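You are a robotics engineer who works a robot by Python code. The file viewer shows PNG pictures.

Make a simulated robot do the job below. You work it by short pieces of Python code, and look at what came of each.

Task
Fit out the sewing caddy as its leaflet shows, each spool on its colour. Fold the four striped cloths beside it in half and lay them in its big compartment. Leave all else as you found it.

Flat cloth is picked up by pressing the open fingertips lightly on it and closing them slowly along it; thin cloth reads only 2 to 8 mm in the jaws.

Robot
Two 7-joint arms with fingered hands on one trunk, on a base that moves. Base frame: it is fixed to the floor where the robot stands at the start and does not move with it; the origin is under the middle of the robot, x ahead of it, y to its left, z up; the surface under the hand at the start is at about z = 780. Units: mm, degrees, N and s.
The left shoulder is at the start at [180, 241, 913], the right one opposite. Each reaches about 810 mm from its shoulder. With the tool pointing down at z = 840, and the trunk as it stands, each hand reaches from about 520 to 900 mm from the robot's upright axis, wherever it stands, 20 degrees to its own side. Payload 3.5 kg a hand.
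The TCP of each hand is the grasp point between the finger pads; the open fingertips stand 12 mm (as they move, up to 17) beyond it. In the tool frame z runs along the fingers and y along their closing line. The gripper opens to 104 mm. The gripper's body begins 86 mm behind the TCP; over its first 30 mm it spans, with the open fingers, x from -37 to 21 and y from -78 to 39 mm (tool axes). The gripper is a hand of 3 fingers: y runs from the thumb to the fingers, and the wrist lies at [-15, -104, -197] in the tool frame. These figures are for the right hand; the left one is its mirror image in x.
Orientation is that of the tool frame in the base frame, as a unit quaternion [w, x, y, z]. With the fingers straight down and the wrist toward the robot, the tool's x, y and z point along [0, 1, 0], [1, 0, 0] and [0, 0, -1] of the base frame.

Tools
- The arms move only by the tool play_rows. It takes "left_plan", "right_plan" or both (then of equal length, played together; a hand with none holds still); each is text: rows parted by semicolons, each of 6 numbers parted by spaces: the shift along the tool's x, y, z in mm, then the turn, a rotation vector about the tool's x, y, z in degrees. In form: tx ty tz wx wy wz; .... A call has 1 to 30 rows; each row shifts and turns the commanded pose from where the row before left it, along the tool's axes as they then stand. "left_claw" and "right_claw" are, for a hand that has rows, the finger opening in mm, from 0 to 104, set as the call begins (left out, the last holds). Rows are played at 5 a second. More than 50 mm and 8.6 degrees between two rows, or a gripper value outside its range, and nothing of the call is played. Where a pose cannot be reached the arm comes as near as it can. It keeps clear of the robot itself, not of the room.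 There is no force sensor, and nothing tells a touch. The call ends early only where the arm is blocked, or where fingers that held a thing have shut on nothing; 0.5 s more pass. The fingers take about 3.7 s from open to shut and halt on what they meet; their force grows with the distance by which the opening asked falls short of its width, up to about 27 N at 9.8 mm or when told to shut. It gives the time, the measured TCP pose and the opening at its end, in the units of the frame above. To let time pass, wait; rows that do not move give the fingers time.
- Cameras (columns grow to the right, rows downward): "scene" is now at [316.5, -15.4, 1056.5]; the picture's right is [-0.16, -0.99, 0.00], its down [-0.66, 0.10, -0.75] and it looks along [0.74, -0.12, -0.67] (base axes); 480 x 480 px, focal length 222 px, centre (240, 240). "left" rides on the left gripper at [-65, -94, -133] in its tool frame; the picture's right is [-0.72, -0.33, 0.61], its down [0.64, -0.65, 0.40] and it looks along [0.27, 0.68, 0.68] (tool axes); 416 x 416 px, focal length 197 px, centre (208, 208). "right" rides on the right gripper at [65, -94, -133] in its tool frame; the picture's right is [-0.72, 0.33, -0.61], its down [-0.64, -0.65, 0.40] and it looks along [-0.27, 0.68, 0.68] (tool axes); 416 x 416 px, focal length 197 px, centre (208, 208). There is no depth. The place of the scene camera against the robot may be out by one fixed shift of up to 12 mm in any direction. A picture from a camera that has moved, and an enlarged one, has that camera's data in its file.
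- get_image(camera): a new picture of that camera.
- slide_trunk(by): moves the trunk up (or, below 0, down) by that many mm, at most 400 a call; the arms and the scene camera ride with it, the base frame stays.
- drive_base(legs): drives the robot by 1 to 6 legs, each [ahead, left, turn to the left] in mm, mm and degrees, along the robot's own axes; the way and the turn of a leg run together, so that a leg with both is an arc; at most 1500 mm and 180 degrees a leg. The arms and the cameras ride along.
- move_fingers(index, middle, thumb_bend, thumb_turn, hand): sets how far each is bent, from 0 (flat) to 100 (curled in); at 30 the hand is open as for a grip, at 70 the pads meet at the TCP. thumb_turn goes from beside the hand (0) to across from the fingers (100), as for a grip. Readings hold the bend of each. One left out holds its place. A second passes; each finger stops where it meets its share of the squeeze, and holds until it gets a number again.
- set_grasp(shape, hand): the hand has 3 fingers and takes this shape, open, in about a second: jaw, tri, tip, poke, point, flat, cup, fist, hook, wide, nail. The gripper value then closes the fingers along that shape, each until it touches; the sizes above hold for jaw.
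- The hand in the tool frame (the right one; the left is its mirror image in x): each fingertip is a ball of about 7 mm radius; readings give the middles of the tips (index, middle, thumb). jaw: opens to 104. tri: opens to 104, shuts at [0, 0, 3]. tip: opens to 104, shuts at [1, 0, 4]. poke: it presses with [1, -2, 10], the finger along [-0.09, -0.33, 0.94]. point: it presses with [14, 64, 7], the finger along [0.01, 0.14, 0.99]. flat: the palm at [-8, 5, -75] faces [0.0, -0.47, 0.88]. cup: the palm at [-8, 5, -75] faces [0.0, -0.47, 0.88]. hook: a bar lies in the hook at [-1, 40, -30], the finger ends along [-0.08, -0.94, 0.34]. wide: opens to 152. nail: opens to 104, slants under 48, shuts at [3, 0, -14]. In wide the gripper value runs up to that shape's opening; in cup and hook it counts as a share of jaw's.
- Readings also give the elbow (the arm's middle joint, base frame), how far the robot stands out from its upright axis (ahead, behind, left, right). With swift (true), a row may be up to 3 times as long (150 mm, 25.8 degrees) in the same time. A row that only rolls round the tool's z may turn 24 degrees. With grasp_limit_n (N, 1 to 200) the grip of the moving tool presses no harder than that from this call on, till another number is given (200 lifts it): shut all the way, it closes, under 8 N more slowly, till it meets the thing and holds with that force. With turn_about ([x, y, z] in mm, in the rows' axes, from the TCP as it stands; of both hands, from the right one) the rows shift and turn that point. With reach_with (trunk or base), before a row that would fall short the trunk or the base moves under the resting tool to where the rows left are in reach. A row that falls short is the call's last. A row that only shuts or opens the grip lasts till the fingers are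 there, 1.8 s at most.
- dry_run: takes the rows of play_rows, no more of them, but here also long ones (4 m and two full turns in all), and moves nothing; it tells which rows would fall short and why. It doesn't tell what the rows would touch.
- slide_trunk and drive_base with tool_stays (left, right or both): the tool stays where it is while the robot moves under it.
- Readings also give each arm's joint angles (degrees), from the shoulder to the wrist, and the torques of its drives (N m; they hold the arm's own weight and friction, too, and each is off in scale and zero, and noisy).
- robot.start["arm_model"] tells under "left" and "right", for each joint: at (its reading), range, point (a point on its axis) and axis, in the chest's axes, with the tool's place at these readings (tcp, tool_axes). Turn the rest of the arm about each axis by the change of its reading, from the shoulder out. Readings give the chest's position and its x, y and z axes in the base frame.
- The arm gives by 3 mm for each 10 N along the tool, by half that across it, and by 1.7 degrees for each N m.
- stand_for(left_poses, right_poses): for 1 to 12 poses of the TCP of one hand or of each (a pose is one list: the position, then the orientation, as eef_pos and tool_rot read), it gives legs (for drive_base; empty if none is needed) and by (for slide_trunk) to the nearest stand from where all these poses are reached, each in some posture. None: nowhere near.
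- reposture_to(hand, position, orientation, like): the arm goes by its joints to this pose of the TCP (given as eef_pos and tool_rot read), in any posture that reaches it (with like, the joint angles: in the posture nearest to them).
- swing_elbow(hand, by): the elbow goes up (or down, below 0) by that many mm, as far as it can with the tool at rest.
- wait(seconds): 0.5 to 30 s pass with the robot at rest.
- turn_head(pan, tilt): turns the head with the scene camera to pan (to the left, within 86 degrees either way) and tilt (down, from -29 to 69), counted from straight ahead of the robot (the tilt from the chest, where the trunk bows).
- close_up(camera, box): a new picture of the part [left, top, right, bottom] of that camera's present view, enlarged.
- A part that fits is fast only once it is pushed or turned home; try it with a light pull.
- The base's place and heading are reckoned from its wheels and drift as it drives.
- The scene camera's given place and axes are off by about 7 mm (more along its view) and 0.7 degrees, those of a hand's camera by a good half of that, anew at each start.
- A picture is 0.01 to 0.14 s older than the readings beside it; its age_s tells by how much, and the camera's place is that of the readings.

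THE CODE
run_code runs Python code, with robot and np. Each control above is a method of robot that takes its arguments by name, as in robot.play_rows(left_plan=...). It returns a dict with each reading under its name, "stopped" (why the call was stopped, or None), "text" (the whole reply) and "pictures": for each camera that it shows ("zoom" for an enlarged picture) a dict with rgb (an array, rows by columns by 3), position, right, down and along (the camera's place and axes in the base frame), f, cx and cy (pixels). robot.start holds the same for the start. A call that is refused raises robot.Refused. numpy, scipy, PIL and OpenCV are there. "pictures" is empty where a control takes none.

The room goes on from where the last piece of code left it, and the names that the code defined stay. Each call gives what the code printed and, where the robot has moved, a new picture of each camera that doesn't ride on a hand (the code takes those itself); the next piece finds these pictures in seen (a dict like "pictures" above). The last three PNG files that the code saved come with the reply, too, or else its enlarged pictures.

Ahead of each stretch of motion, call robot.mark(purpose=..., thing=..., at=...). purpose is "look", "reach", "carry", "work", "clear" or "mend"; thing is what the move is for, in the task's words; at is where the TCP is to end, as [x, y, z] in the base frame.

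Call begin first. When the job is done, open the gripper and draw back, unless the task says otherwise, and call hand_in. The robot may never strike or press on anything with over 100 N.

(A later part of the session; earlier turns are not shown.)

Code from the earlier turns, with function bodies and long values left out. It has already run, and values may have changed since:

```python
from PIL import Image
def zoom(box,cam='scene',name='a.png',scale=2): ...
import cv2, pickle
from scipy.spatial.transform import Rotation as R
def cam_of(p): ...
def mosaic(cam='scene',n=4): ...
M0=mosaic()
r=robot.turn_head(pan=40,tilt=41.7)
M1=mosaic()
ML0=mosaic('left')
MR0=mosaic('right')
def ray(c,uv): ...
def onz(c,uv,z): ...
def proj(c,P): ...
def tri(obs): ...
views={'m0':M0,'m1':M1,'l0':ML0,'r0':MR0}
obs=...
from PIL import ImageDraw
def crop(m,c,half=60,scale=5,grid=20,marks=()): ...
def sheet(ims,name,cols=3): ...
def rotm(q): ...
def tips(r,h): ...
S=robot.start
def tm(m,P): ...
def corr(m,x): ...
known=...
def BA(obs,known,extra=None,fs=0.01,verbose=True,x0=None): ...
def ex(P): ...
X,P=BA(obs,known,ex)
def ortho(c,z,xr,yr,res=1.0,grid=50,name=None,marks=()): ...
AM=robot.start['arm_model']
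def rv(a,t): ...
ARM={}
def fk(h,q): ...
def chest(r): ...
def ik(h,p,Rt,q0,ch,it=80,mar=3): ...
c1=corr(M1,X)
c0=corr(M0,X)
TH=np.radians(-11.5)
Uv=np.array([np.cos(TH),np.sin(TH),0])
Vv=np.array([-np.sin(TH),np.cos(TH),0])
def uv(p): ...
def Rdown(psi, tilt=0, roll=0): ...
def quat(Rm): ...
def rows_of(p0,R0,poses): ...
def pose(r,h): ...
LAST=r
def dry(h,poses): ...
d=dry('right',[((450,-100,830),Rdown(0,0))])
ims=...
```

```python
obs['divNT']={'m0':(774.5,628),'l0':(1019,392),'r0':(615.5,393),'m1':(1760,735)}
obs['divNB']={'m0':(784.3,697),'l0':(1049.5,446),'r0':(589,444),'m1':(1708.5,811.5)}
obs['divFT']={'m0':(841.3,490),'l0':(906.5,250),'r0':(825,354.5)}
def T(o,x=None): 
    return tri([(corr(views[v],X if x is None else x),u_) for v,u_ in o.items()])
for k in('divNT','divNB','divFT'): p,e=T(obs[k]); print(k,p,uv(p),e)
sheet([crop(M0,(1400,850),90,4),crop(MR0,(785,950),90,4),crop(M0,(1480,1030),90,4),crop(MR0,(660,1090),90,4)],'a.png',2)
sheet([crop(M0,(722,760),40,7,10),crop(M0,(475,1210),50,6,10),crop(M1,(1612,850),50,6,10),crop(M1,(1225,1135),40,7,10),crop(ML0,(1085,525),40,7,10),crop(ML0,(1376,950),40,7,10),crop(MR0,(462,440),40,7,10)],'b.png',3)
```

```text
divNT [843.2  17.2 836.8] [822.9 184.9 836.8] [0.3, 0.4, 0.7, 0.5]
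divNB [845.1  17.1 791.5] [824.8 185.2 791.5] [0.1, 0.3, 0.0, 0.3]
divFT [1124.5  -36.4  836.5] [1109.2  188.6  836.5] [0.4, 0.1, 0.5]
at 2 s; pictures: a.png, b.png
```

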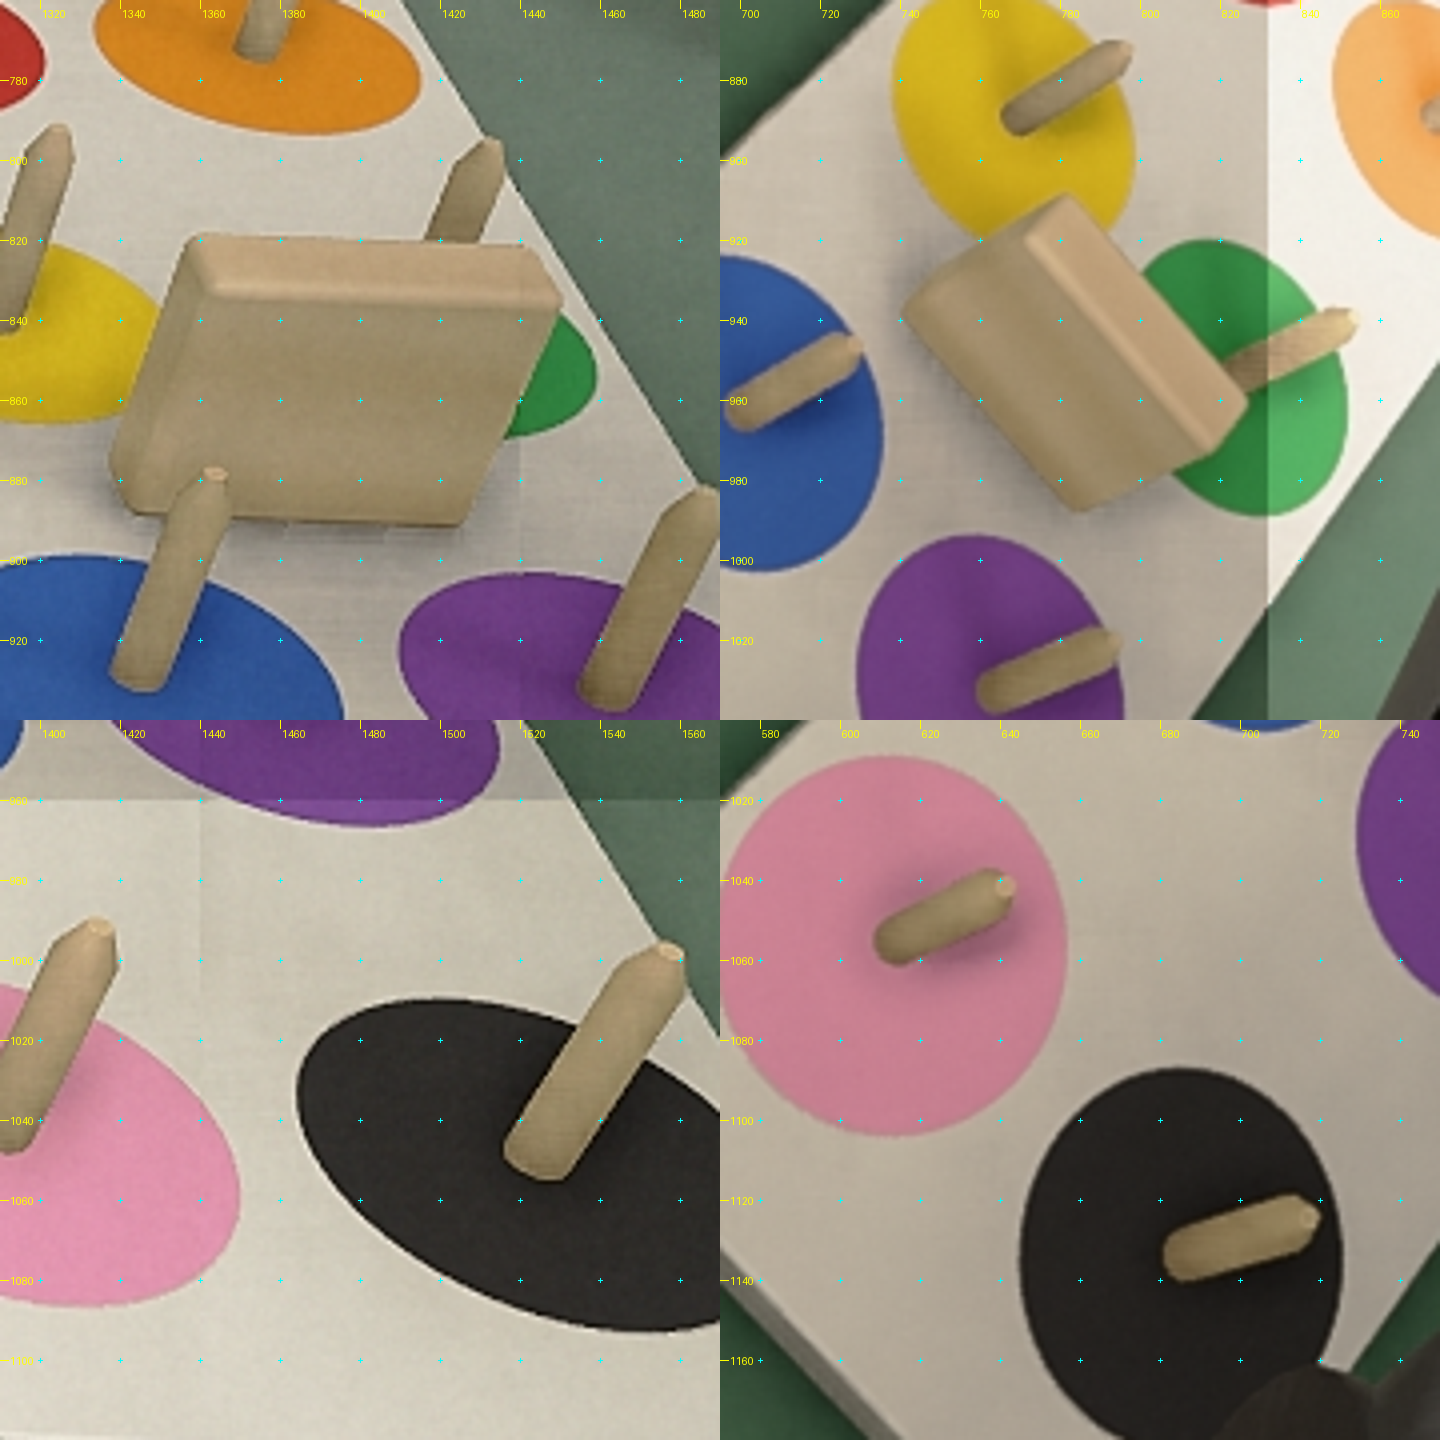

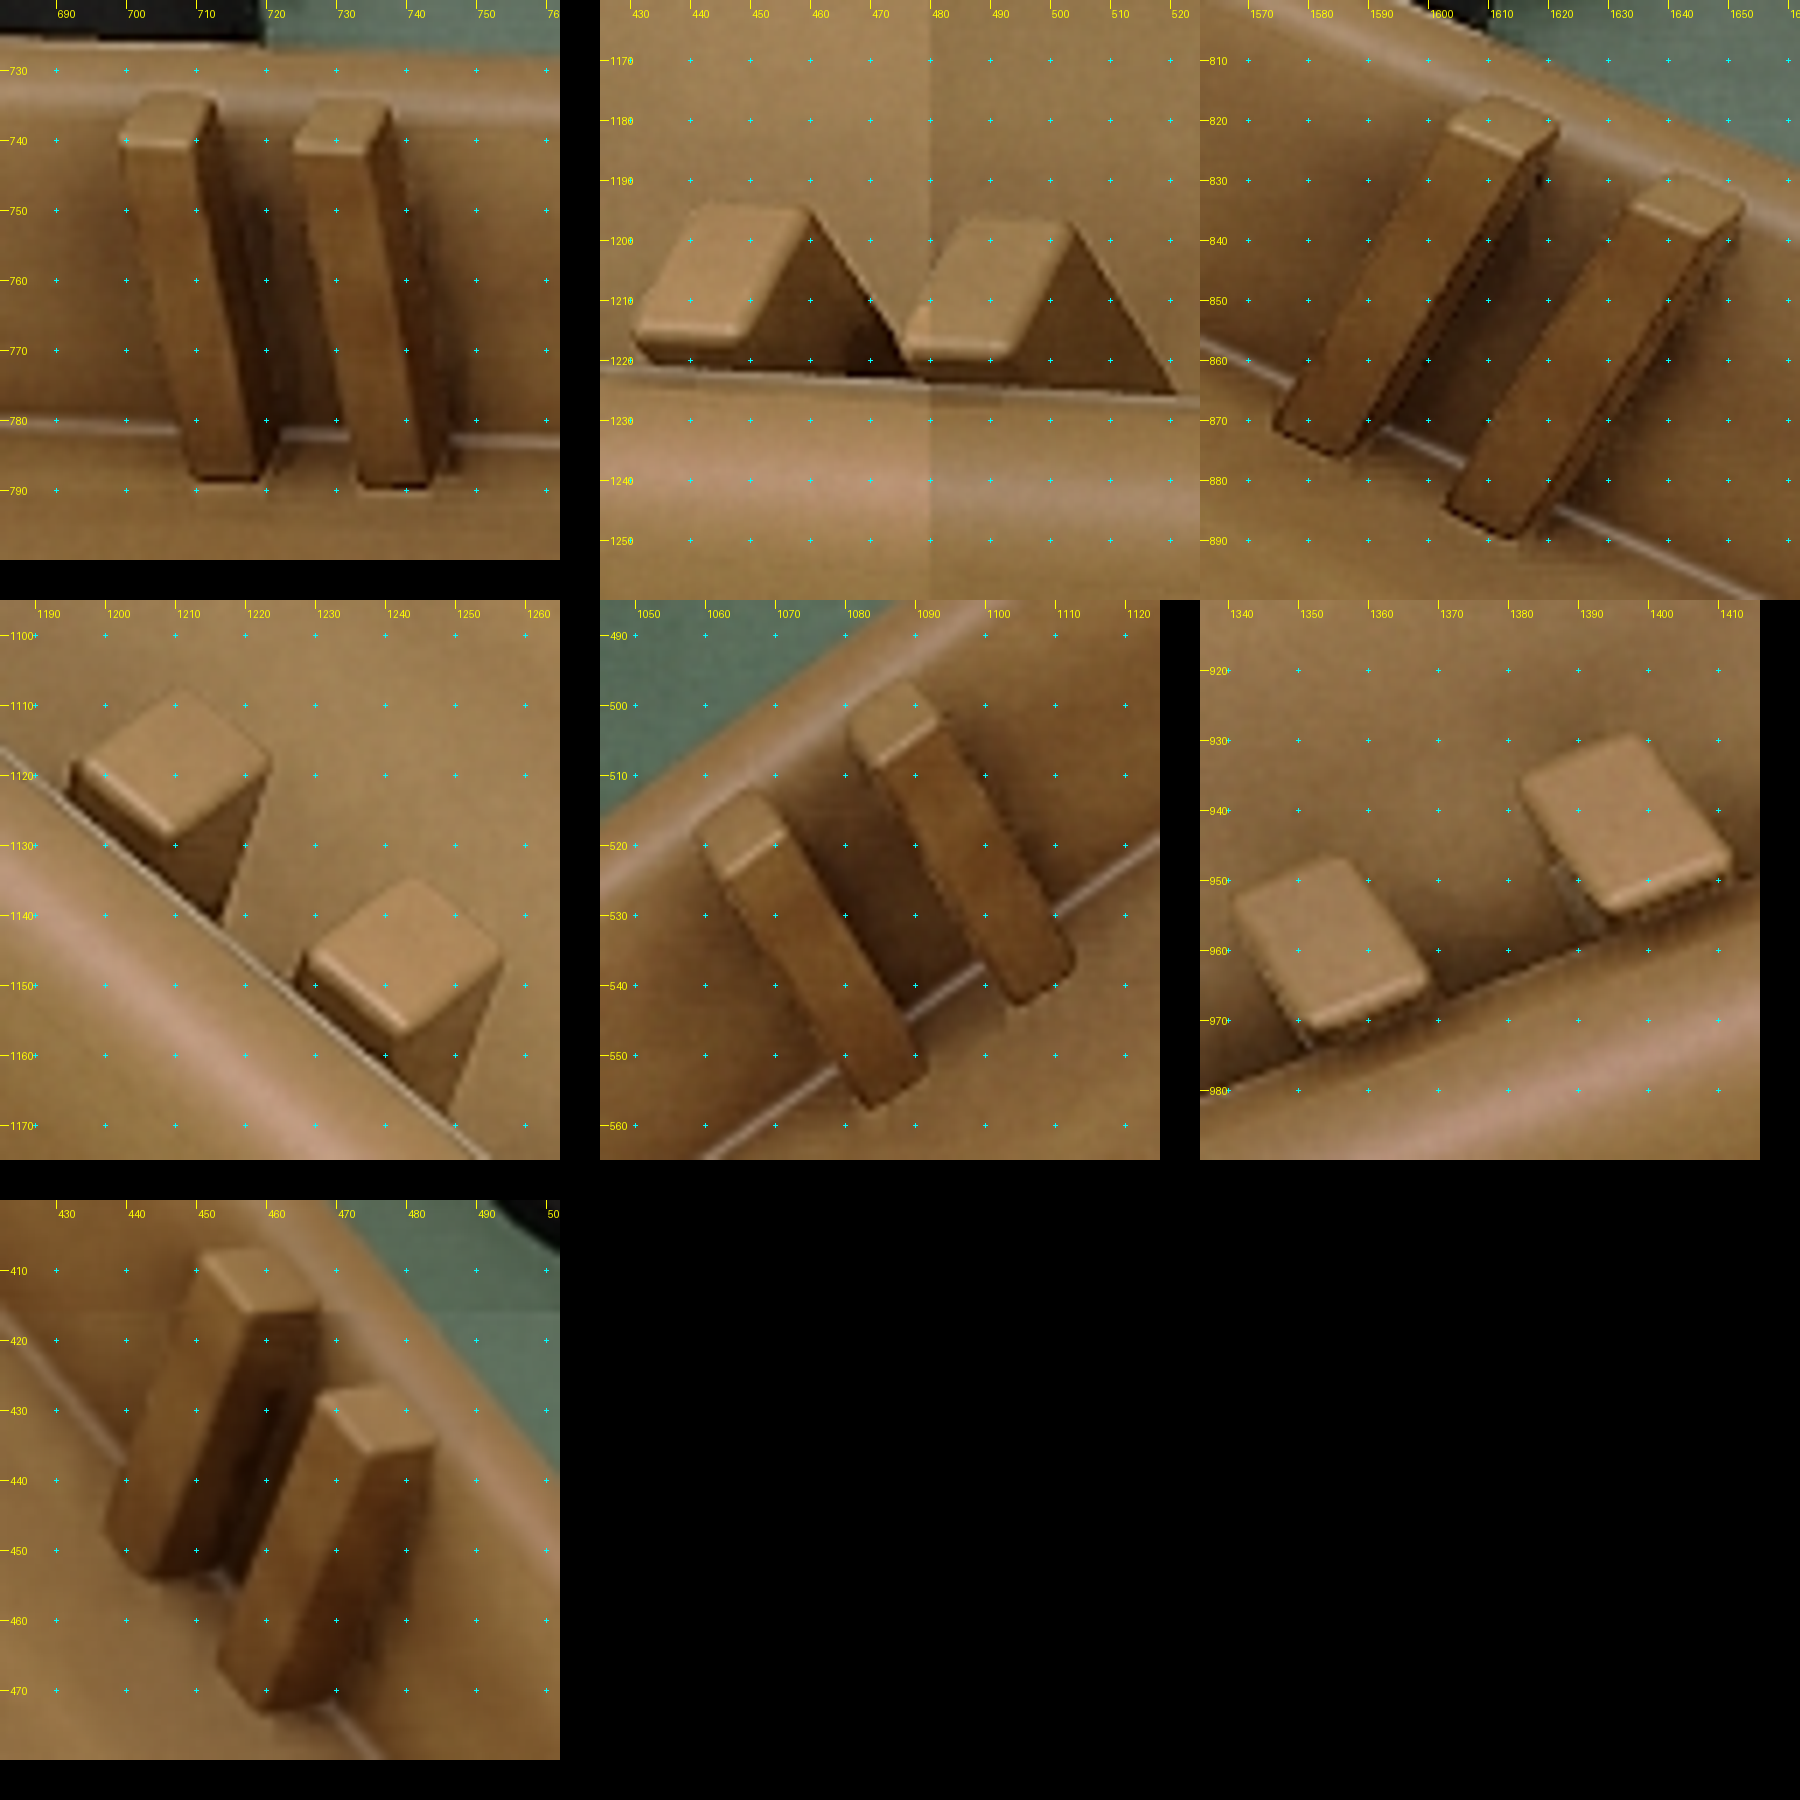

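```python
obs['ribFL']={'m0':(706.2,737.3),'m1':(1612.3,820.8),'l0':(1065,518.2),'r0':(459,411.3)}
obs['ribFR']={'m0':(730.8,737.9),'m1':(1643,833.8),'l0':(1087,502.5),'r0':(475.5,431.3)}
obs['ribNL']={'m0':(445.5,1205),'m1':(1210,1118.3),'l0':(1354.5,958.5)}
obs['ribNR']={'m0':(489.5,1207.5),'m1':(1242.8,1145.7),'l0':(1396.5,941.3)}
for k,a,b in(('p_pink',(1414.5,992),(641.3,1041.7)),('p_black',(1557.3,997.7),(717,1124.5)),('p_blue',(1363.7,878.2),(729,946)),('p_yellow',(1324.5,792.2),(796,873)),('p_green',(1433,795.8),(853,939.5)),('p_purple',(1486,882.5),(793,1020.5)),
  ('hFL',(1359,819),(782,909)),('hFR',(1441,821.5),(826.5,960)),('hNL',(1363,834),(771,919)),('hNR',(1449,836.5),(816,972))):
    obs[k]={'m0':a,'r0':b}
obs['ribFRb']={'m0':(738.3,789.7),'m1':(1608.3,887.5),'l0':(1109,539.5),'r0':(456,469.5)}
def ex(P):
    out=[]
    for ks,s in((('red','yellow','black','purple','green','orange','pink'),.3),(('ribNL','ribNR','ribFL','ribFR'),.3),(('p_pink','p_black','p_blue','p_yellow','p_green','p_purple'),.3),(('rackFL','rackNL'),.5),(('divNT','divFT'),.7),(('blNL','blNR','pkNL','pkNR','orcFR'),2)):
        z=np.array([P[k][2] for k in ks]); out+=list((z-z.mean())/s)
    out.append((P['tabNL'][2]-P['pink'][2]+40)/2)
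    return np.array(out)
known2=[k for i,k in enumerate(known) if i not in(7,10)]
X,P=BA(obs,known2,ex,x0=X)
c0,c1,cl,cr=[corr(m,X) for m in(M0,M1,ML0,MR0)]
```

```text
cost 18.755948706351877
[[ -2.06   4.45  -1.23]
 [ -0.71  -0.34  -0.59]
 [  0.77  -0.17 -10.87]
 [ -0.1   -0.27  -0.23]
 [  2.44  -0.68   5.32]
 [  0.04   0.09  -0.01]
 [ -8.91  -2.92  -2.15]
 [  0.     0.    -0.  ]]
red [1027.5  197.3  822.2] {'m0': (-0.6, 0.4), 'm1': (0.4, -0.2), 'l0': (0.1, -0.1), 'r0': (0.1, 0.1)}
yellow [868.  155.5 822.2] {'m0': (-0.1, -0.9), 'm1': (-0.2, -0.0), 'l0': (0.8, 0.0), 'r0': (-0.1, -0.2)}
black [835.5  74.  822.3] {'m0': (-0.3, -0.4), 'm1': (-0.4, 0.5), 'l0': (-0.4, 0.0), 'r0': (0.3, 0.8)}
purple [850.2 268.5 822.2] {'m0': (0.4, -0.5), 'm1': (-0.3, 0.1), 'l0': (0.1, -0.1), 'r0': (-0.3, -0.2)}
green [ 797.  -136.   822.2] {'m0': (0.0, 0.5), 'l0': (-0.1, -0.2), 'r0': (0.1, -0.1)}
orange [ 704.9 -167.5  822.2] {'m0': (0.1, -0.0), 'l0': (-0.3, -0.2), 'r0': (-0.3, 0.4)}
pink [ 478.4 -108.4  822.2] {'m0': (-0.4, -0.1), 'r0': (0.2, 0.4)}
rackFL [ 762.3 -245.8  789.3] {'m0': (-0.4, -0.4), 'l0': (0.4, 0.6), 'r0': (0.7, 0.2)}
rackNL [ 483.1 -186.5  789.3] {'m0': (0.7, 0.4), 'r0': (-0.2, -1.1)}
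leafBL [879.6 -57.  787.6] {'m0': (0.2, -0.2), 'm1': (-0.1, -0.9), 'l0': (-0.1, 0.1), 'r0': (-0.4, 1.4)}
leafTL [1024.7  -88.1 1047.4] {'m0': (0.1, 0.1), 'r0': (-0.0, -0.1)}
ribNL [468.7 112.7 821.3] {'m0': (-0.1, 0.0), 'm1': (-0.2, -0.3), 'l0': (0.3, -0.2)}
ribNR [466.   99.7 821.3] {'m0': (0.0, 0.1), 'm1': (-0.1, -0.5), 'l0': (0.3, -0.1)}
ribFL [744.6  54.9 821.4] {'m0': (-0.4, 0.0), 'm1': (-0.1, 0.4), 'l0': (0.0, -0.3), 'r0': (0.3, -0.1)}
ribFR [741.8  41.8 821.4] {'m0': (-0.0, 0.3), 'm1': (-0.4, 0.5), 'l0': (-0.2, -0.4), 'r0': (0.4, -0.1)}
orcFR [1031.3  252.2  785. ] {'m0': (0.4, 1.4), 'm1': (0.5, -0.4), 'l0': (-0.2, -0.6), 'r0': (-0.3, -0.9)}
blNL [568.8 617.1 785.8] {'m1': (0.3, -0.1), 'l0': (-0.0, 0.3)}
blNR [506.  378.7 787. ] {'m1': (-0.2, 0.4), 'l0': (-0.2, -0.2)}
pkNL [619.7 902.4 785.7] {'m1': (0.3, -0.2), 'l0': (0.0, 0.3)}
pkNR [573.4 659.9 786.6] {'m1': (-0.9, 0.3), 'l0': (0.0, -0.7)}
tabNL [611.3 997.9 782. ] {'m1': (0.2, -0.2), 'l0': (0.0, 0.2)}
divNT [841.1  17.7 839.3] {'m0': (-0.6, -0.3), 'l0': (0.3, 0.7), 'r0': (0.4, -0.5), 'm1': (0.5, 0.4)}
divNB [843.4  17.6 793.9] {'m0': (-0.4, 0.0), 'l0': (-0.3, -0.0), 'r0': (-0.1, 0.2), 'm1': (0.3, 0.2)}
divFT [1125.1  -35.8  839.5] {'m0': (-0.0, 0.2), 'l0': (-0.4, -0.1), 'r0': (-0.1, 0.4)}
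p_pink [ 514.2 -219.3  819.3] {'m0': (0.2, -0.4), 'r0': (-0.4, 0.1)}
p_black [ 503.7 -270.2  819.3] {'m0': (-0.1, -0.0), 'r0': (0.0, 0.1)}
p_blue [ 582.9 -233.7  819.3] {'m0': (-0.0, -0.2), 'r0': (-0.1, 0.2)}
p_yellow [ 650.7 -247.8  819.3] {'m0': (0.2, 0.2), 'r0': (-0.0, -0.3)}
p_green [ 640.3 -298.7  819.3] {'m0': (-0.1, 0.2), 'r0': (0.2, 0.0)}
p_purple [ 572.1 -284.2  819.3] {'m0': (0.0, 0.5), 'r0': (0.3, -0.3)}
hFL [ 619.9 -248.6  824. ] {'m0': (-0.1, -0.1), 'r0': (0.0, 0.1)}
hFR [ 613.4 -286.   823.3] {'m0': (0.3, 0.3), 'r0': (-0.0, -0.5)}
hNL [ 611.  -246.5  822.1] {'m0': (-0.5, -0.4), 'r0': (0.0, 0.8)}
hNR [ 602.4 -283.4  822.9] {'m0': (-0.2, -0.1), 'r0': (0.0, 0.3)}
ribFRb [738.5  42.3 792.4] {'m0': (0.2, -0.6), 'm1': (-0.2, -0.1), 'l0': (0.1, 0.3), 'r0': (-0.1, 0.2)}
0 m0 [ 1.7 -3.4]
1 m0 [ 1.6 -5. ]
2 m1 [-1.8  2.8]
3 m1 [ 0.7 -0.2]
4 m1 [4.  3.9]
5 l0 [-1.   3.1]
6 l0 [-1.3 -0.5]
7 r0 [-1.1 -0.1]
8 r0 [-0.  -2.3]
at 2 s; pictures: none, as the robot has not moved
```

```python
robot.mark(purpose='look',thing='table edge in front of the caddy',at=[474,209,987])
LAST=robot.turn_head(pan=0,tilt=66)
M2=mosaic(); M2['kind']='scene'; views['m2']=M2
Image.fromarray(M2['rgb']).resize((1200,1200),Image.LANCZOS).save('a.png')
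print({k:v for k,v in M2.items() if k not in('rgb','last')})
```

```text
{'position': array([ 286.5,    0.2, 1020.7]), 'right': array([ 0., -1.,  0.]), 'down': array([-0.9, -0. , -0.4]), 'along': array([ 0.4,  0. , -0.9]), 'f': 888.1, 'cx': 960.0, 'cy': 960.0, 'kind': 'scene'}
at 3 s; pictures: scene, a.png
```

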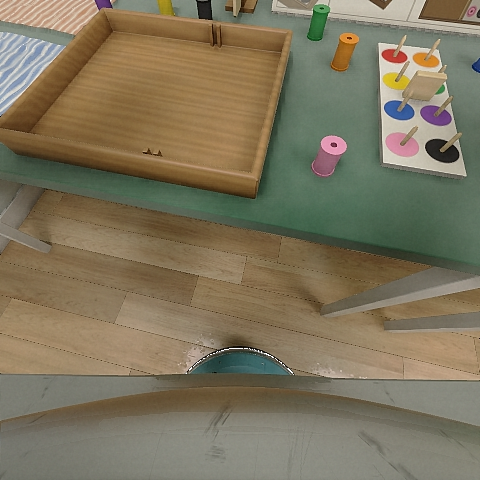

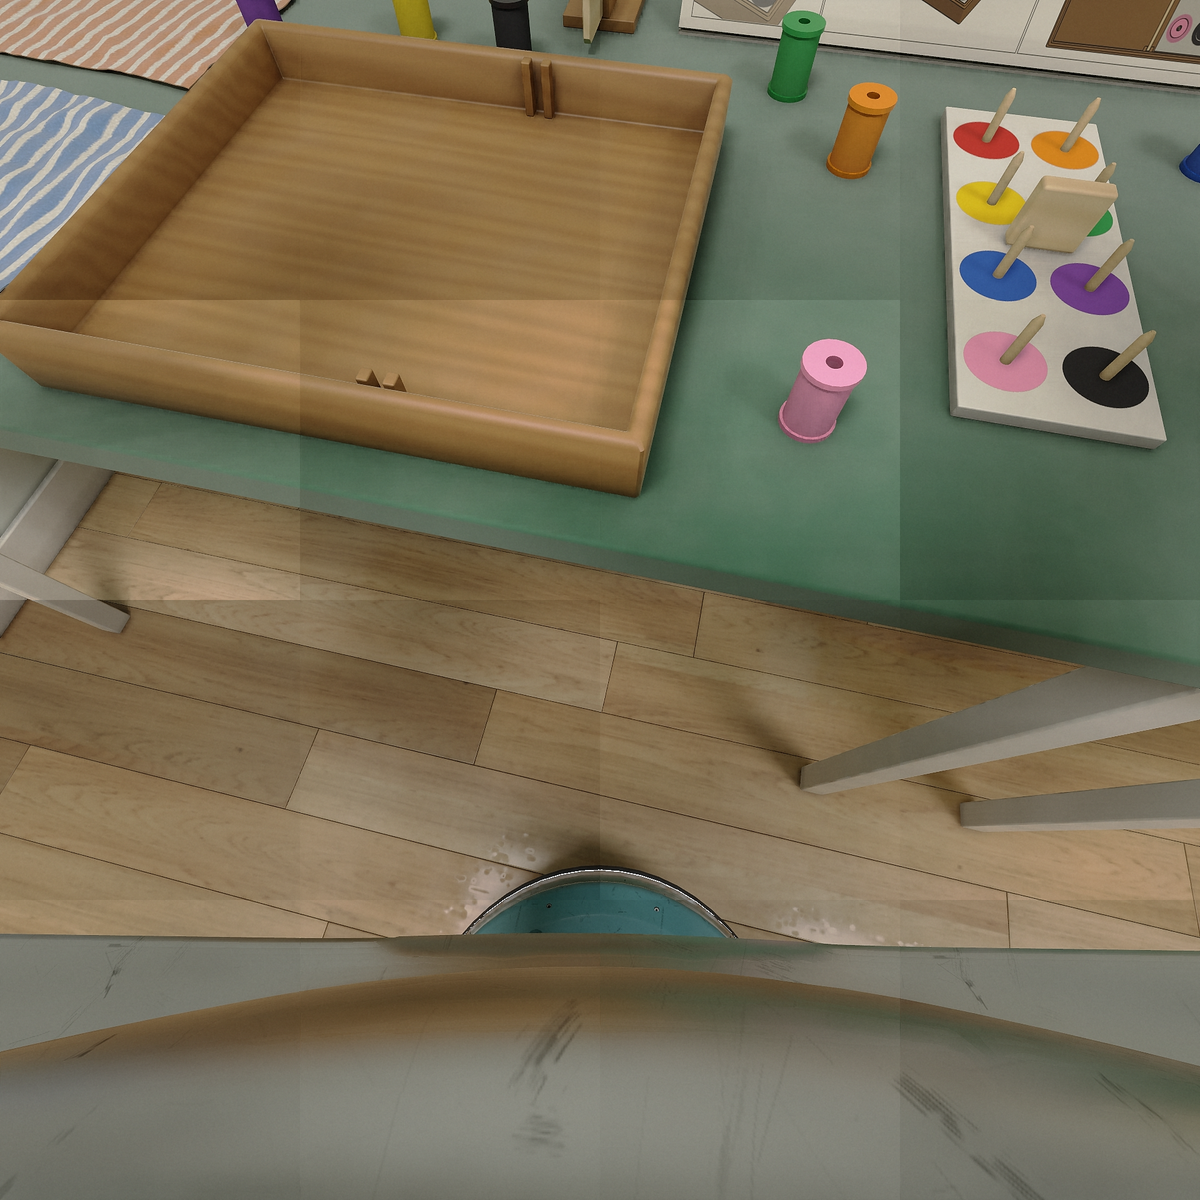

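```python
def toT(c,pose_=(0,0,-11.5)):
    # camera into a frame whose origin/heading in the base frame is pose_
    a=np.radians(pose_[2]); Q=rv([0,0,1],a).T; c=dict(c)
    c['position']=Q@(c['position']-np.array([pose_[0],pose_[1],0]))
    for k in('right','down','along'): c[k]=Q@c[k]
    return c
c2=corr(M2,X)
sheet([ortho(toT(c2),791.5,(410,760),(50,430),0.4,grid=20),ortho(toT(c2),821,(410,760),(50,430),0.4,grid=20)],'a.png',2)
sheet([ortho(toT(c0),789.3,(490,820),(-210,-70),0.3,grid=20),ortho(toT(cr),789.3,(490,820),(-210,-70),0.3,grid=20),ortho(toT(c0),822.2,(470,520),(-36,14),0.1,grid=10)],'b.png',3)
for k in P: print(k,uv(P[k]))
print('blue',uv(onz(c0,(1568,716),822.2)))
```

```text
red [967.5 398.2 822.2]
yellow [819.6 325.5 822.2]
black [804.  239.1 822.3]
purple [779.6 432.6 822.2]
green [808.1  25.7 822.2]
orange [724.1 -23.6 822.2]
pink [490.4 -10.8 822.2]
rackFL [796.  -88.9 789.3]
rackNL [510.6 -86.4 789.3]
leafBL [873.3 119.5 787.6]
leafTL [1021.7  118.  1047.4]
ribNL [436.9 203.9 821.3]
ribNR [436.8 190.6 821.3]
ribFL [718.7 202.2 821.4]
ribFR [718.5 188.8 821.4]
orcFR [960.3 452.7 785. ]
blNL [434.4 718.1 785.8]
blNR [420.4 471.9 787. ]
pkNL [ 427.3 1007.9  785.7]
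pkNR [430.4 761.  786.6]
tabNL [ 400.1 1099.8  782. ]
divNT [820.7 185.  839.3]
divNB [823.  185.4 793.9]
divFT [1109.7  189.2  839.5]
p_pink [ 547.6 -112.3  819.3]
p_black [ 547.4 -164.3  819.3]
p_blue [ 617.8 -112.8  819.3]
p_yellow [ 687.  -113.1  819.3]
p_green [ 687.  -165.1  819.3]
p_purple [ 617.3 -164.5  819.3]
hFL [ 657. -120.  824.]
hFR [ 658.1 -157.9  823.3]
hNL [ 647.9 -119.7  822.1]
hNR [ 646.8 -157.6  822.9]
ribFRb [715.2 188.7 792.4]
blue [ 770.3 -264.5  822.2]
at 3 s; pictures: a.png, b.png
```

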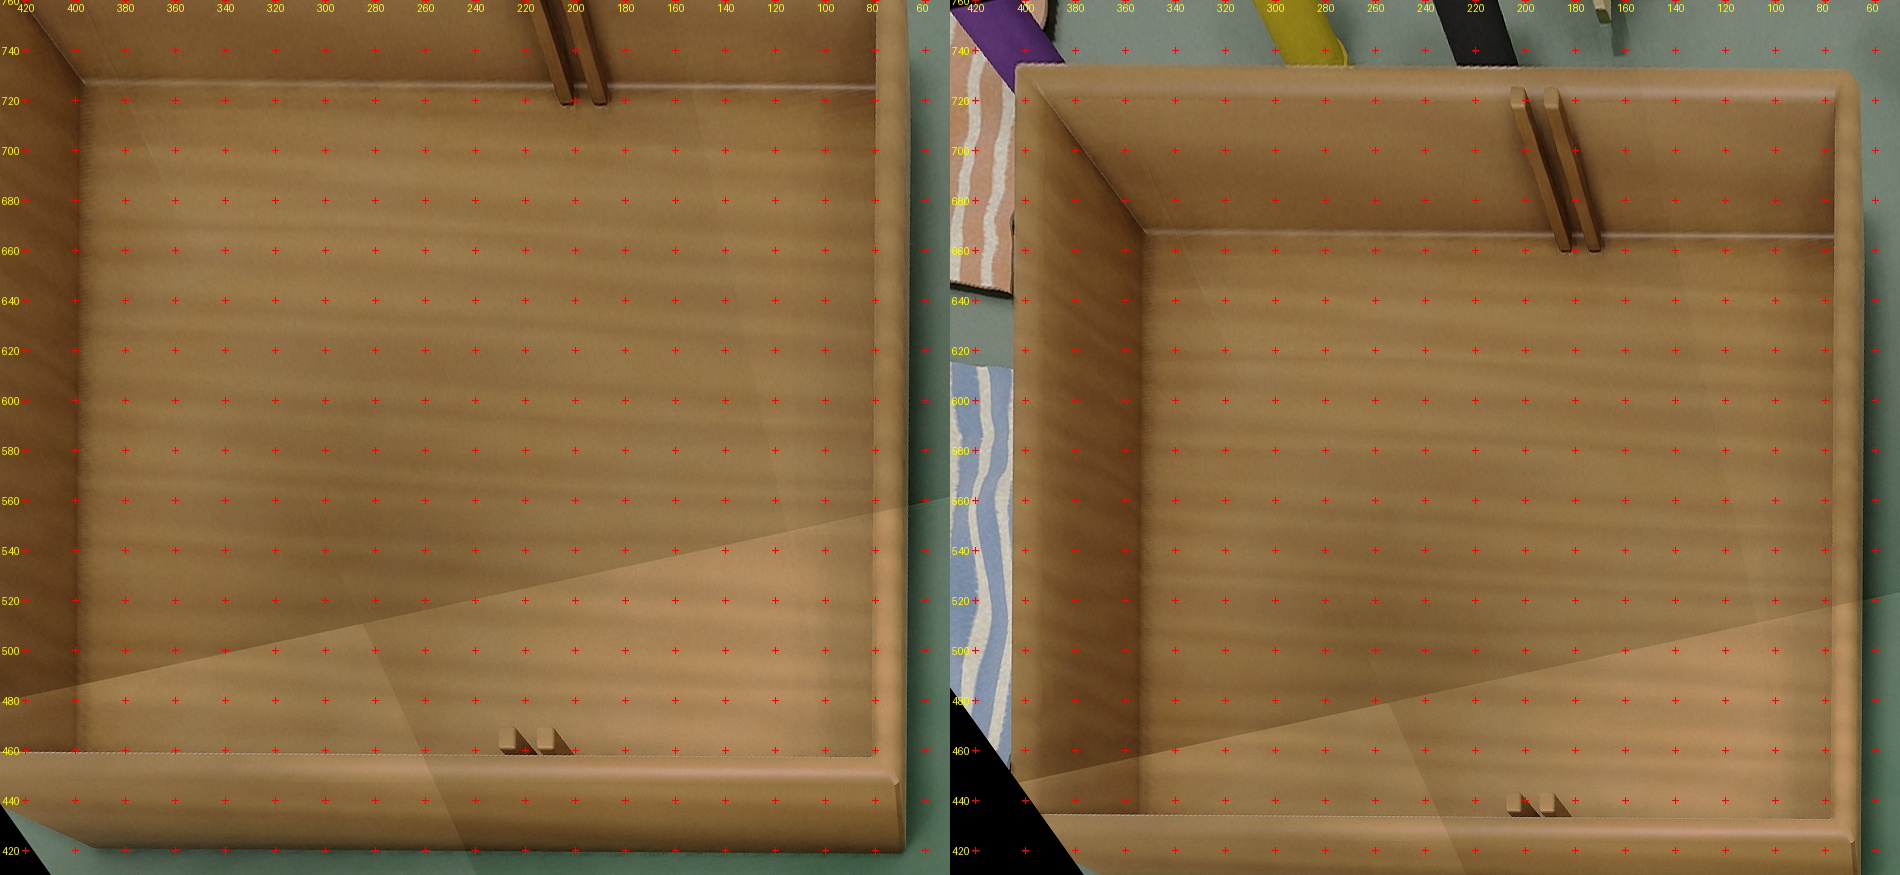

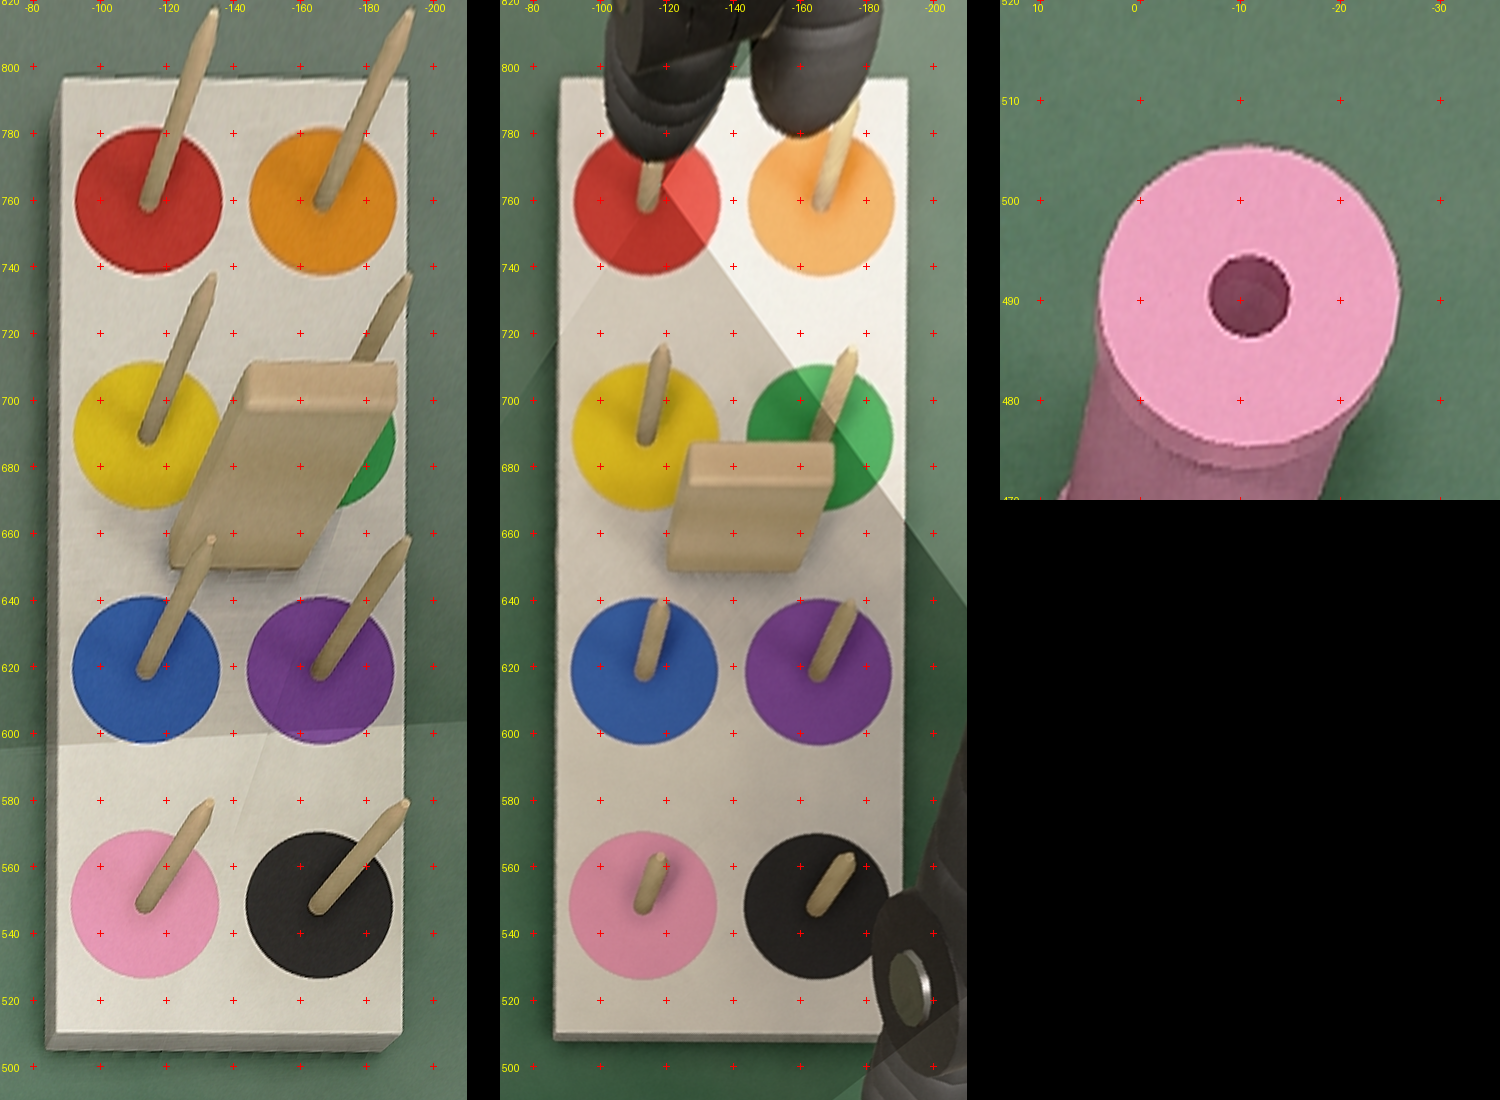

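```python
def rel(stand,p,Rm):
    Q=rv([0,0,1],np.radians(stand[2])).T
    return Q@(np.array(p,float)-np.array([stand[0],stand[1],0])),Q@Rm
def test(h,stand,p,Rm,lab=''):
    p2,R2=rel(stand,p,Rm)
    q,e,pts=ik(h,p2,R2,LAST[h+'_joint angles'],chest(LAST))
    p0,R0=pose(LAST,h)
    up=np.array([0,0,70])
    d=dry(h,[(p2+up,R2),(p2,R2)])
    t=d['text'].split('\n')[0]
    print(lab,h,p2,'| ik',round(e,1),np.round(q),'elbz',round(pts[3][2]),'|',t[:170])
A=(140,100,0);B=(10,100,0)
for tilt,u_ in((20,920),(30,930),(30,965),(40,965)):
    test('left',A,(u_,187,825),Rdown(-90,tilt),f'div pick {tilt} {u_}')
    test('left',B,(u_-965+578,196,827),Rdown(-90,tilt),'div place')
test('right',B,(652,-139,812),Rdown(0),'rack pick')
test('right',B,(578,131,822),Rdown(0),'rack place')
test('right',A,(652,-139,812),Rdown(0),'rack pick A')
test('right',A,(578,131,822),Rdown(0),'rack place A')
test('left',A,(967,398,808),Rdown(0),'red')
for h,s in(('left',-1),('right',1)):
  for ps in(0,45,90):
    test(h,A,(613,131,826),Rdown(s*ps),f'row2 A {ps}')
    test(h,B,(473,131,826),Rdown(s*ps),f'row4 B {ps}')
```

```text
div pick 20 920 left [780.  87. 825.] | ik 0.1 [122.  16. -75.  45. 107. -72. -69.] elbz 947 | every row is in reach
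div place left [523.  96. 827.] | ik 0.2 [125.  52. -77. 127.  97. -62. -17.] elbz 950 | every row is in reach
div pick 30 930 left [790.  87. 825.] | ik 0.0 [121.  22. -77.  59. 102. -60. -66.] elbz 939 | every row is in reach
div place left [533.  96. 827.] | ik 0.0 [127.  54. -80. 133.  86. -57. -14.] elbz 953 | every row is in reach
div pick 30 965 left [825.  87. 825.] | ik 0.1 [121.  12. -75.  37. 105. -64. -79.] elbz 945 | every row is in reach
div place left [568.  96. 827.] | ik 0.0 [126.  51. -81. 125.  88. -56. -21.] elbz 950 | every row is in reach
div pick 40 965 left [825.  87. 825.] | ik 0.1 [120.  22. -79.  57. 100. -51. -72.] elbz 933 | every row is in reach
div place left [568.  96. 827.] | ik 0.1 [127.  54. -85. 133.  73. -52. -15.] elbz 952 | every row is in reach
rack pick right [ 642. -239.  812.] | ik 0.0 [ 131.   55.  -89.  113. -109.   79. -121.] elbz 961 | every row is in reach
rack place right [568.  31. 822.] | ik 0.0 [ 142.   10.  -94.  106. -103.   87.  -83.] elbz 1038 | every row is in reach
rack pick A right [ 512. -239.  812.] | ik 1.1 [ 136.   69.  -86.  141. -104.   87. -107.] elbz 961 | every row is in reach
rack place A right [438.  31. 822.] | ik 0.0 [152.   5. -90. 126. -92.  91. -59.] elbz 1088 | right hand would fall short: row 2 (row 2: the arm would meet the robot's body; short by 67.0 mm and 0.0 degrees; another posture of the arm reaches the last pose; with r
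red left [827. 298. 808.] | ik 0.0 [126.  30. -88.  47.  80. -65.  19.] elbz 956 | every row is in reach
row2 A 0 left [473.  31. 826.] | ik 0.0 [147.  20. -90. 131.  84. -92. 111.] elbz 1062 | every row is in reach
row4 B 0 left [463.  31. 826.] | ik 0.1 [148.  19. -90. 133.  85. -92. 113.] elbz 1066 | every row is in reach
row2 A 45 left [473.  31. 826.] | ik 0.0 [135.  36. -82. 133.  82. -72.  58.] elbz 998 | every row is in reach
row4 B 45 left [463.  31. 826.] | ik 0.0 [136.  36. -82. 135.  83. -72.  60.] elbz 1001 | every row is in reach
row2 A 90 left [473.  31. 826.] | ik 0.0 [123.  37. -75. 119. 108. -67.  -6.] elbz 949 | every row is in reach
row4 B 90 left [463.  31. 826.] | ik 0.0 [123.  37. -75. 121. 107. -67.  -4.] elbz 950 | every row is in reach
row2 A 0 right [473.  31. 826.] | ik 0.2 [149.   7. -92. 121. -95.  91. -66.] elbz 1074 | every row is in reach
row4 B 0 right [463.  31. 826.] | ik 0.0 [150.   7. -91. 122. -94.  91. -65.] elbz 1079 | every row is in reach
row2 A 45 right [473.  31. 826.] | ik 0.1 [ 136.   23.  -84.  126. -101.   72. -116.] elbz 1010 | every row is in reach
row4 B 45 right [463.  31. 826.] | ik 0.1 [ 137.   22.  -84.  128. -101.   73. -113.] elbz 1014 | every row is in reach
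row2 A 90 right [473.  31. 826.] | ik 25.5 [ 103.   17.  -52.  117.  -95.   89. -169.] elbz 904 | right hand would fall short: row 1, 2 (row 1: joint 7 at its end (1 is at the shoulder); short by 7.0 mm and 3.0 degrees; another posture of the arm reaches the last pose
row4 B 90 right [463.  31. 826.] | ik 20.4 [ 103.   16.  -52.  118.  -94.   89. -169.] elbz 904 | right hand would fall short: row 2 (row 2: joint 7 at its end (1 is at the shoulder); short by 58.0 mm and 1.0 degrees; another posture of the arm reaches the last pose;
at 3 s; pictures: scene
```

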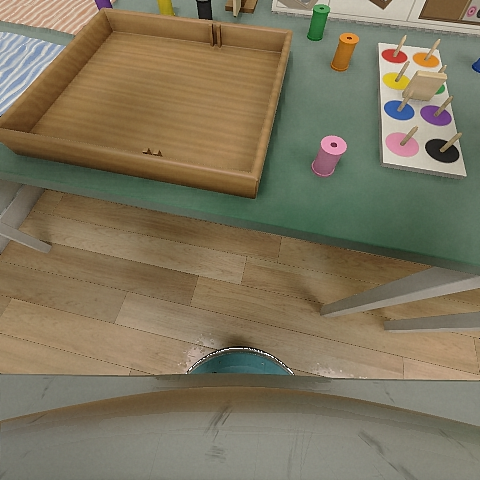

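```python
import time
from scipy.ndimage import map_coordinates, gaussian_filter
from scipy.sparse import lil_matrix
def Rz(a): return rv([0,0,1],np.radians(a))
STAND={0:dict(c=np.zeros(3),at=np.zeros(3))}   # correction (dx,dy,dth) about the robot's place
CUR=0
for m in views.values(): m.update(stand=0,hd=0.0,tw=np.zeros(6))
def G(k,c=None):
    s=STAND[k]; c=s['c'] if c is None else c
    Q=Rz(11.5+c[2]); t=Rz(11.5)@s['at']+np.array([c[0],c[1],0])-Q@s['at']
    return Q,t
def cam(m,x=None,sc=None,tw=None):
    x=X if x is None else x; tw=m['tw'] if tw is None else tw
    k=m['kind']; i={'scene':0,'left':6,'right':12}[k]
    if 'B' not in m:
        U,_,Vt=np.linalg.svd(np.stack([m['right'],m['down'],m['along']],1)); m['B']=U@Vt
    B=m['B']; pos=m['position']+B@(x[i:i+3]+tw[:3])
    if k=='scene': pos=pos+Rz(m['hd'])@x[18:21]
    B2=B@R.from_rotvec(np.radians(x[i+3:i+6]+tw[3:])).as_matrix()
    Q,t=G(m['stand'],sc); B2=Q@B2
    return dict(position=Q@pos+t,right=B2[:,0],down=B2[:,1],along=B2[:,2],f=m['f']*(1+x[21+i//6]/100),cx=m['cx'],cy=m['cy'],rgb=m.get('rgb'))
def W(p,Rm=None,k=None):
    Q,t=G(CUR if k is None else k); return Q@np.array(p,float)+t if Rm is None else (Q@np.array(p,float)+t,Q@Rm)
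def O(p,Rm=None):
    Q,t=G(CUR); return Q.T@(np.array(p,float)-t) if Rm is None else (Q.T@(np.array(p,float)-t),Q.T@Rm)
PW={k:uv(p) for k,p in P.items()}
KN=[(v,p,u_,s) for v,p,u_,s in known2]   # points known in the odometry frame
def snap(name,kind,n=4):
    m=mosaic(kind,n); m.update(kind=kind,stand=CUR,hd=LAST['robot x, y, heading'][2],tw=np.zeros(6),rd={k:v for k,v in LAST.items() if k not in('pictures','text')}); views[name]=m; return m
def samp(c,Pts):
    q=proj(c,Pts)-0.5
    return np.stack([map_coordinates(c['rgb'][...,j],[q[...,1],q[...,0]],order=1,output=float,mode='nearest') for j in range(3)],-1)
def circ(c,p,r,win=2.5,it=3,ang=(0,360),E=None):
    p=np.array(p,float); E=np.eye(3) if E is None else E
    a=np.radians(np.linspace(ang[0],ang[1],72,endpoint=False)); D=np.outer(np.cos(a),E[:,0])+np.outer(np.sin(a),E[:,1])
    for k in range(it):
        rr=np.linspace(r-win,r+win,61)
        I=samp(c,p+D[:,None]*rr[None,:,None]); I=gaussian_filter(I,(0.7,2,0))
        g=np.linalg.norm(np.gradient(I,axis=1),axis=2); j=g.argmax(1); w=g.max(1); e=rr[j]
        A=np.stack([np.cos(a),np.sin(a),np.ones_like(a)],1); ww=np.minimum(w/np.median(w),1)*((j>0)&(j<60))
        w2=ww.copy()
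        for _ in range(10):
            s=np.linalg.lstsq(A*w2[:,None],e*w2,rcond=None)[0]; res=e-A@s; w2=ww/np.sqrt(1+(res/0.25)**2)
        p=p+s[0]*E[:,0]+s[1]*E[:,1]; win=max(1.2,win*.6)
    return p,s[2],float(np.mean(np.abs(res)<0.4))
def inview(c,p,mg=25):
    if (p-c['position'])@c['along']<20: return False
    q=proj(c,p); H=c['rgb'].shape[0]; return mg<q[0]<H-mg and mg<q[1]<H-mg
def hole(c,p,search=6):
    # dark disc of 4.1 mm radius in a spool's top
    g=np.arange(-search-9,search+9.01,.25); Gd=np.stack(np.meshgrid(g,g,indexing='ij'),-1); Gd=np.concatenate([Gd,np.zeros(Gd.shape[:2]+(1,))],-1)
    I=np.log(samp(c,p+Gd).sum(-1)+20).astype(np.float32)
    t=np.arange(-9,9.01,.25); rr=np.hypot(*np.meshgrid(t,t)); Tm=(rr>4.1).astype(np.float32)
    Mt=cv2.matchTemplate(I,Tm,cv2.TM_CCOEFF_NORMED); i,j=np.unravel_index(Mt.argmax(),Mt.shape)
    p=p+np.array([i*.25-search,j*.25-search,0]); pp,r,fr=circ(c,p,4.1,1.5)
    return pp,r,fr,float(Mt.max())
# leaflet plane
lb,lt=PW['leafBL'],PW['leafTL']; e1=np.array([0.005,-1,0]); e2=(lt-lb)/np.linalg.norm(lt-lb); LN=np.cross(e1,e2); LN/=np.linalg.norm(LN); e1=np.cross(e2,LN)
cw0=cam(M0); LEAF={}
for i,q in enumerate([(960,190),(1130,190),(1420,190),(1030,245),(1260,245),(1170,370),(1350,380),(930,475),(985,590),(1230,590),(1340,478),(1500,480),(1470,640),(1330,660),(1085,600)]):
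    d=ray(cw0,q); PW['L%d'%i]=cw0['position']+d*((lb-cw0['position'])@LN)/(d@LN); LEAF['L%d'%i]=q; obs['L%d'%i]={'m0':q}
def patchmatch(cref,pref,c,p,ea,eb,half=18,search=9,res=.5):
    def pat(cc,pp,h):
        g=np.arange(-h,h+.01,res); return cv2.GaussianBlur(samp(cc,pp+g[:,None,None]*ea+g[None,:,None]*eb).astype(np.float32),(0,0),1)
    Mt=cv2.matchTemplate(pat(c,p,half+search),pat(cref,pref,half),cv2.TM_CCOEFF_NORMED); i,j=np.unravel_index(Mt.argmax(),Mt.shape)
    if min(i,j)==0 or max(i,j)==Mt.shape[0]-1: return p,0
    di=.5*(Mt[i-1,j]-Mt[i+1,j])/(Mt[i-1,j]-2*Mt[i,j]+Mt[i+1,j]); dj=.5*(Mt[i,j-1]-Mt[i,j+1])/(Mt[i,j-1]-2*Mt[i,j]+Mt[i,j+1])
    return p+((i+di)*res-search)*ea+((j+dj)*res-search)*eb,float(Mt.max())
SP=['red','yellow','black','purple','green','orange','pink','blue']; PW['blue']=np.array([770.3,-264.5,822.2]); obs['blue']={}
ROWC={'pink':(0,0),'black':(0,1),'blue':(1,0),'purple':(1,1),'yellow':(2,0),'green':(2,1),'red':(3,0),'orange':(3,1)}
for k,(i,j) in ROWC.items(): PW['d_'+k]=np.array([548.5+70.2*i,-113.4-.3*i-52*j,789.3]); obs['d_'+k]={}
ONTABLE=set(SP); DOTS=['d_'+k for k in ROWC]
def auto(v,search=6,quiet=False):
    c=cam(views[v]); got=[]
    for k in LEAF:
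        if v!='m0' and inview(c,PW[k],40):
            c0_=cam(M0); d=ray(c0_,LEAF[k]); pr=c0_['position']+d*((PW[k]-c0_['position'])@LN)/(d@LN)
            p,s=patchmatch(c0_,pr,c,PW[k],e1,e2,search=search+3)
            if s>.85: obs[k][v]=tuple(proj(c,p)); got.append((k,p-PW[k]))
    for k in ONTABLE:
        if inview(c,PW[k]):
            p,r,fr,s=hole(c,PW[k],search)
            if s>.7 and fr>.6 and abs(r-4.1)<.5: obs[k][v]=tuple(proj(c,p)); got.append((k,p-PW[k]))
    for k in DOTS:
        if inview(c,PW[k],40):
            p,r,fr=circ(c,PW[k],22,min(search,4),4)
            if fr>.6 and abs(r-22)<.5: obs[k][v]=tuple(proj(c,p)); got.append((k,p-PW[k]))
    if not quiet: print(v,'; '.join(f'{k} {d}' for k,d in got))
    return got
for v in views: auto(v)
```

```text
m0 green [-0.3 -0.2  0. ]; red [-2.1 -0.9  0. ]; pink [-0.  -0.1  0. ]; black [-0.7 -0.2  0. ]; yellow [-0.4 -0.1  0. ]; orange [-0.6 -0.   0. ]; purple [-0.5 -0.4  0. ]; blue [-0.8  0.3  0. ]; d_pink [0.3 0.1 0. ]; d_black [ 0.1 -0.2  0. ]; d_blue [0.5 0.  0. ]; d_purple [ 0.2 -0.3  0. ]; d_yellow [ 0.5 -0.1  0. ]; d_red [ 0.8 -0.2  0. ]; d_orange [ 0.5 -0.4  0. ]
m1 red [-1.  -0.4  0. ]; black [-0.1  0.   0. ]; yellow [0.3 0.1 0. ]; purple [0.3 0.2 0. ]
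l0 L7 [0.1 0.1 0.1]; L8 [-0.  -0.2 -0. ]; L14 [-0.1 -0.4 -0.2]; green [0. 0. 0.]; red [-1.6 -0.4  0. ]; black [-0.6  0.2  0. ]; yellow [-0.1  0.2  0. ]; orange [-0.5  0.2  0. ]; purple [-0.3  0.1  0. ]
r0 L0 [0.3 0.2 0.5]; L1 [0.2 0.4 0.3]; L2 [-0.   0.6 -0. ]; L3 [0.2 0.2 0.3]; L4 [0.  0.5 0.1]; L5 [0.  0.5 0. ]; L7 [0.2 0.1 0.3]; L8 [0.1 0.2 0.2]; L14 [-0.   0.2  0. ]; green [ 0.3 -0.1  0. ]; red [-1.1 -0.6  0. ]; pink [ 0.2 -0.1  0. ]; black [-0.3 -0.3  0. ]; yellow [ 0.1 -0.2  0. ]; orange [-0.3 -0.1  0. ]; purple [-0.1 -0.6  0. ]; d_pink [-0.   0.6  0. ]; d_black [-0.3  0.4  0. ]; d_blue [0.  0.5 0. ]; d_purple [-0.2  0.3  0. ]; d_yellow [0.2 0.4 0. ]; d_green [-0.   0.2  0. ]; d_red [0.4 0.3 0. ]; d_orange [0.1 0.1 0. ]
m2 L13 [0.3 1.8 0.5]; green [0.7 0.9 0. ]; pink [1.9 1.  0. ]; orange [0.4 1.1 0. ]; d_pink [2.5 1.3 0. ]; d_black [2.1 1.2 0. ]; d_blue [2.4 1.3 0. ]; d_purple [2.1 1.1 0. ]; d_yellow [2.3 1.1 0. ]; d_green [2.4 1.3 0. ]; d_red [2.4 1.1 0. ]; d_orange [2.  0.9 0. ]
at 3 s; pictures: none, as the robot has not moved
```

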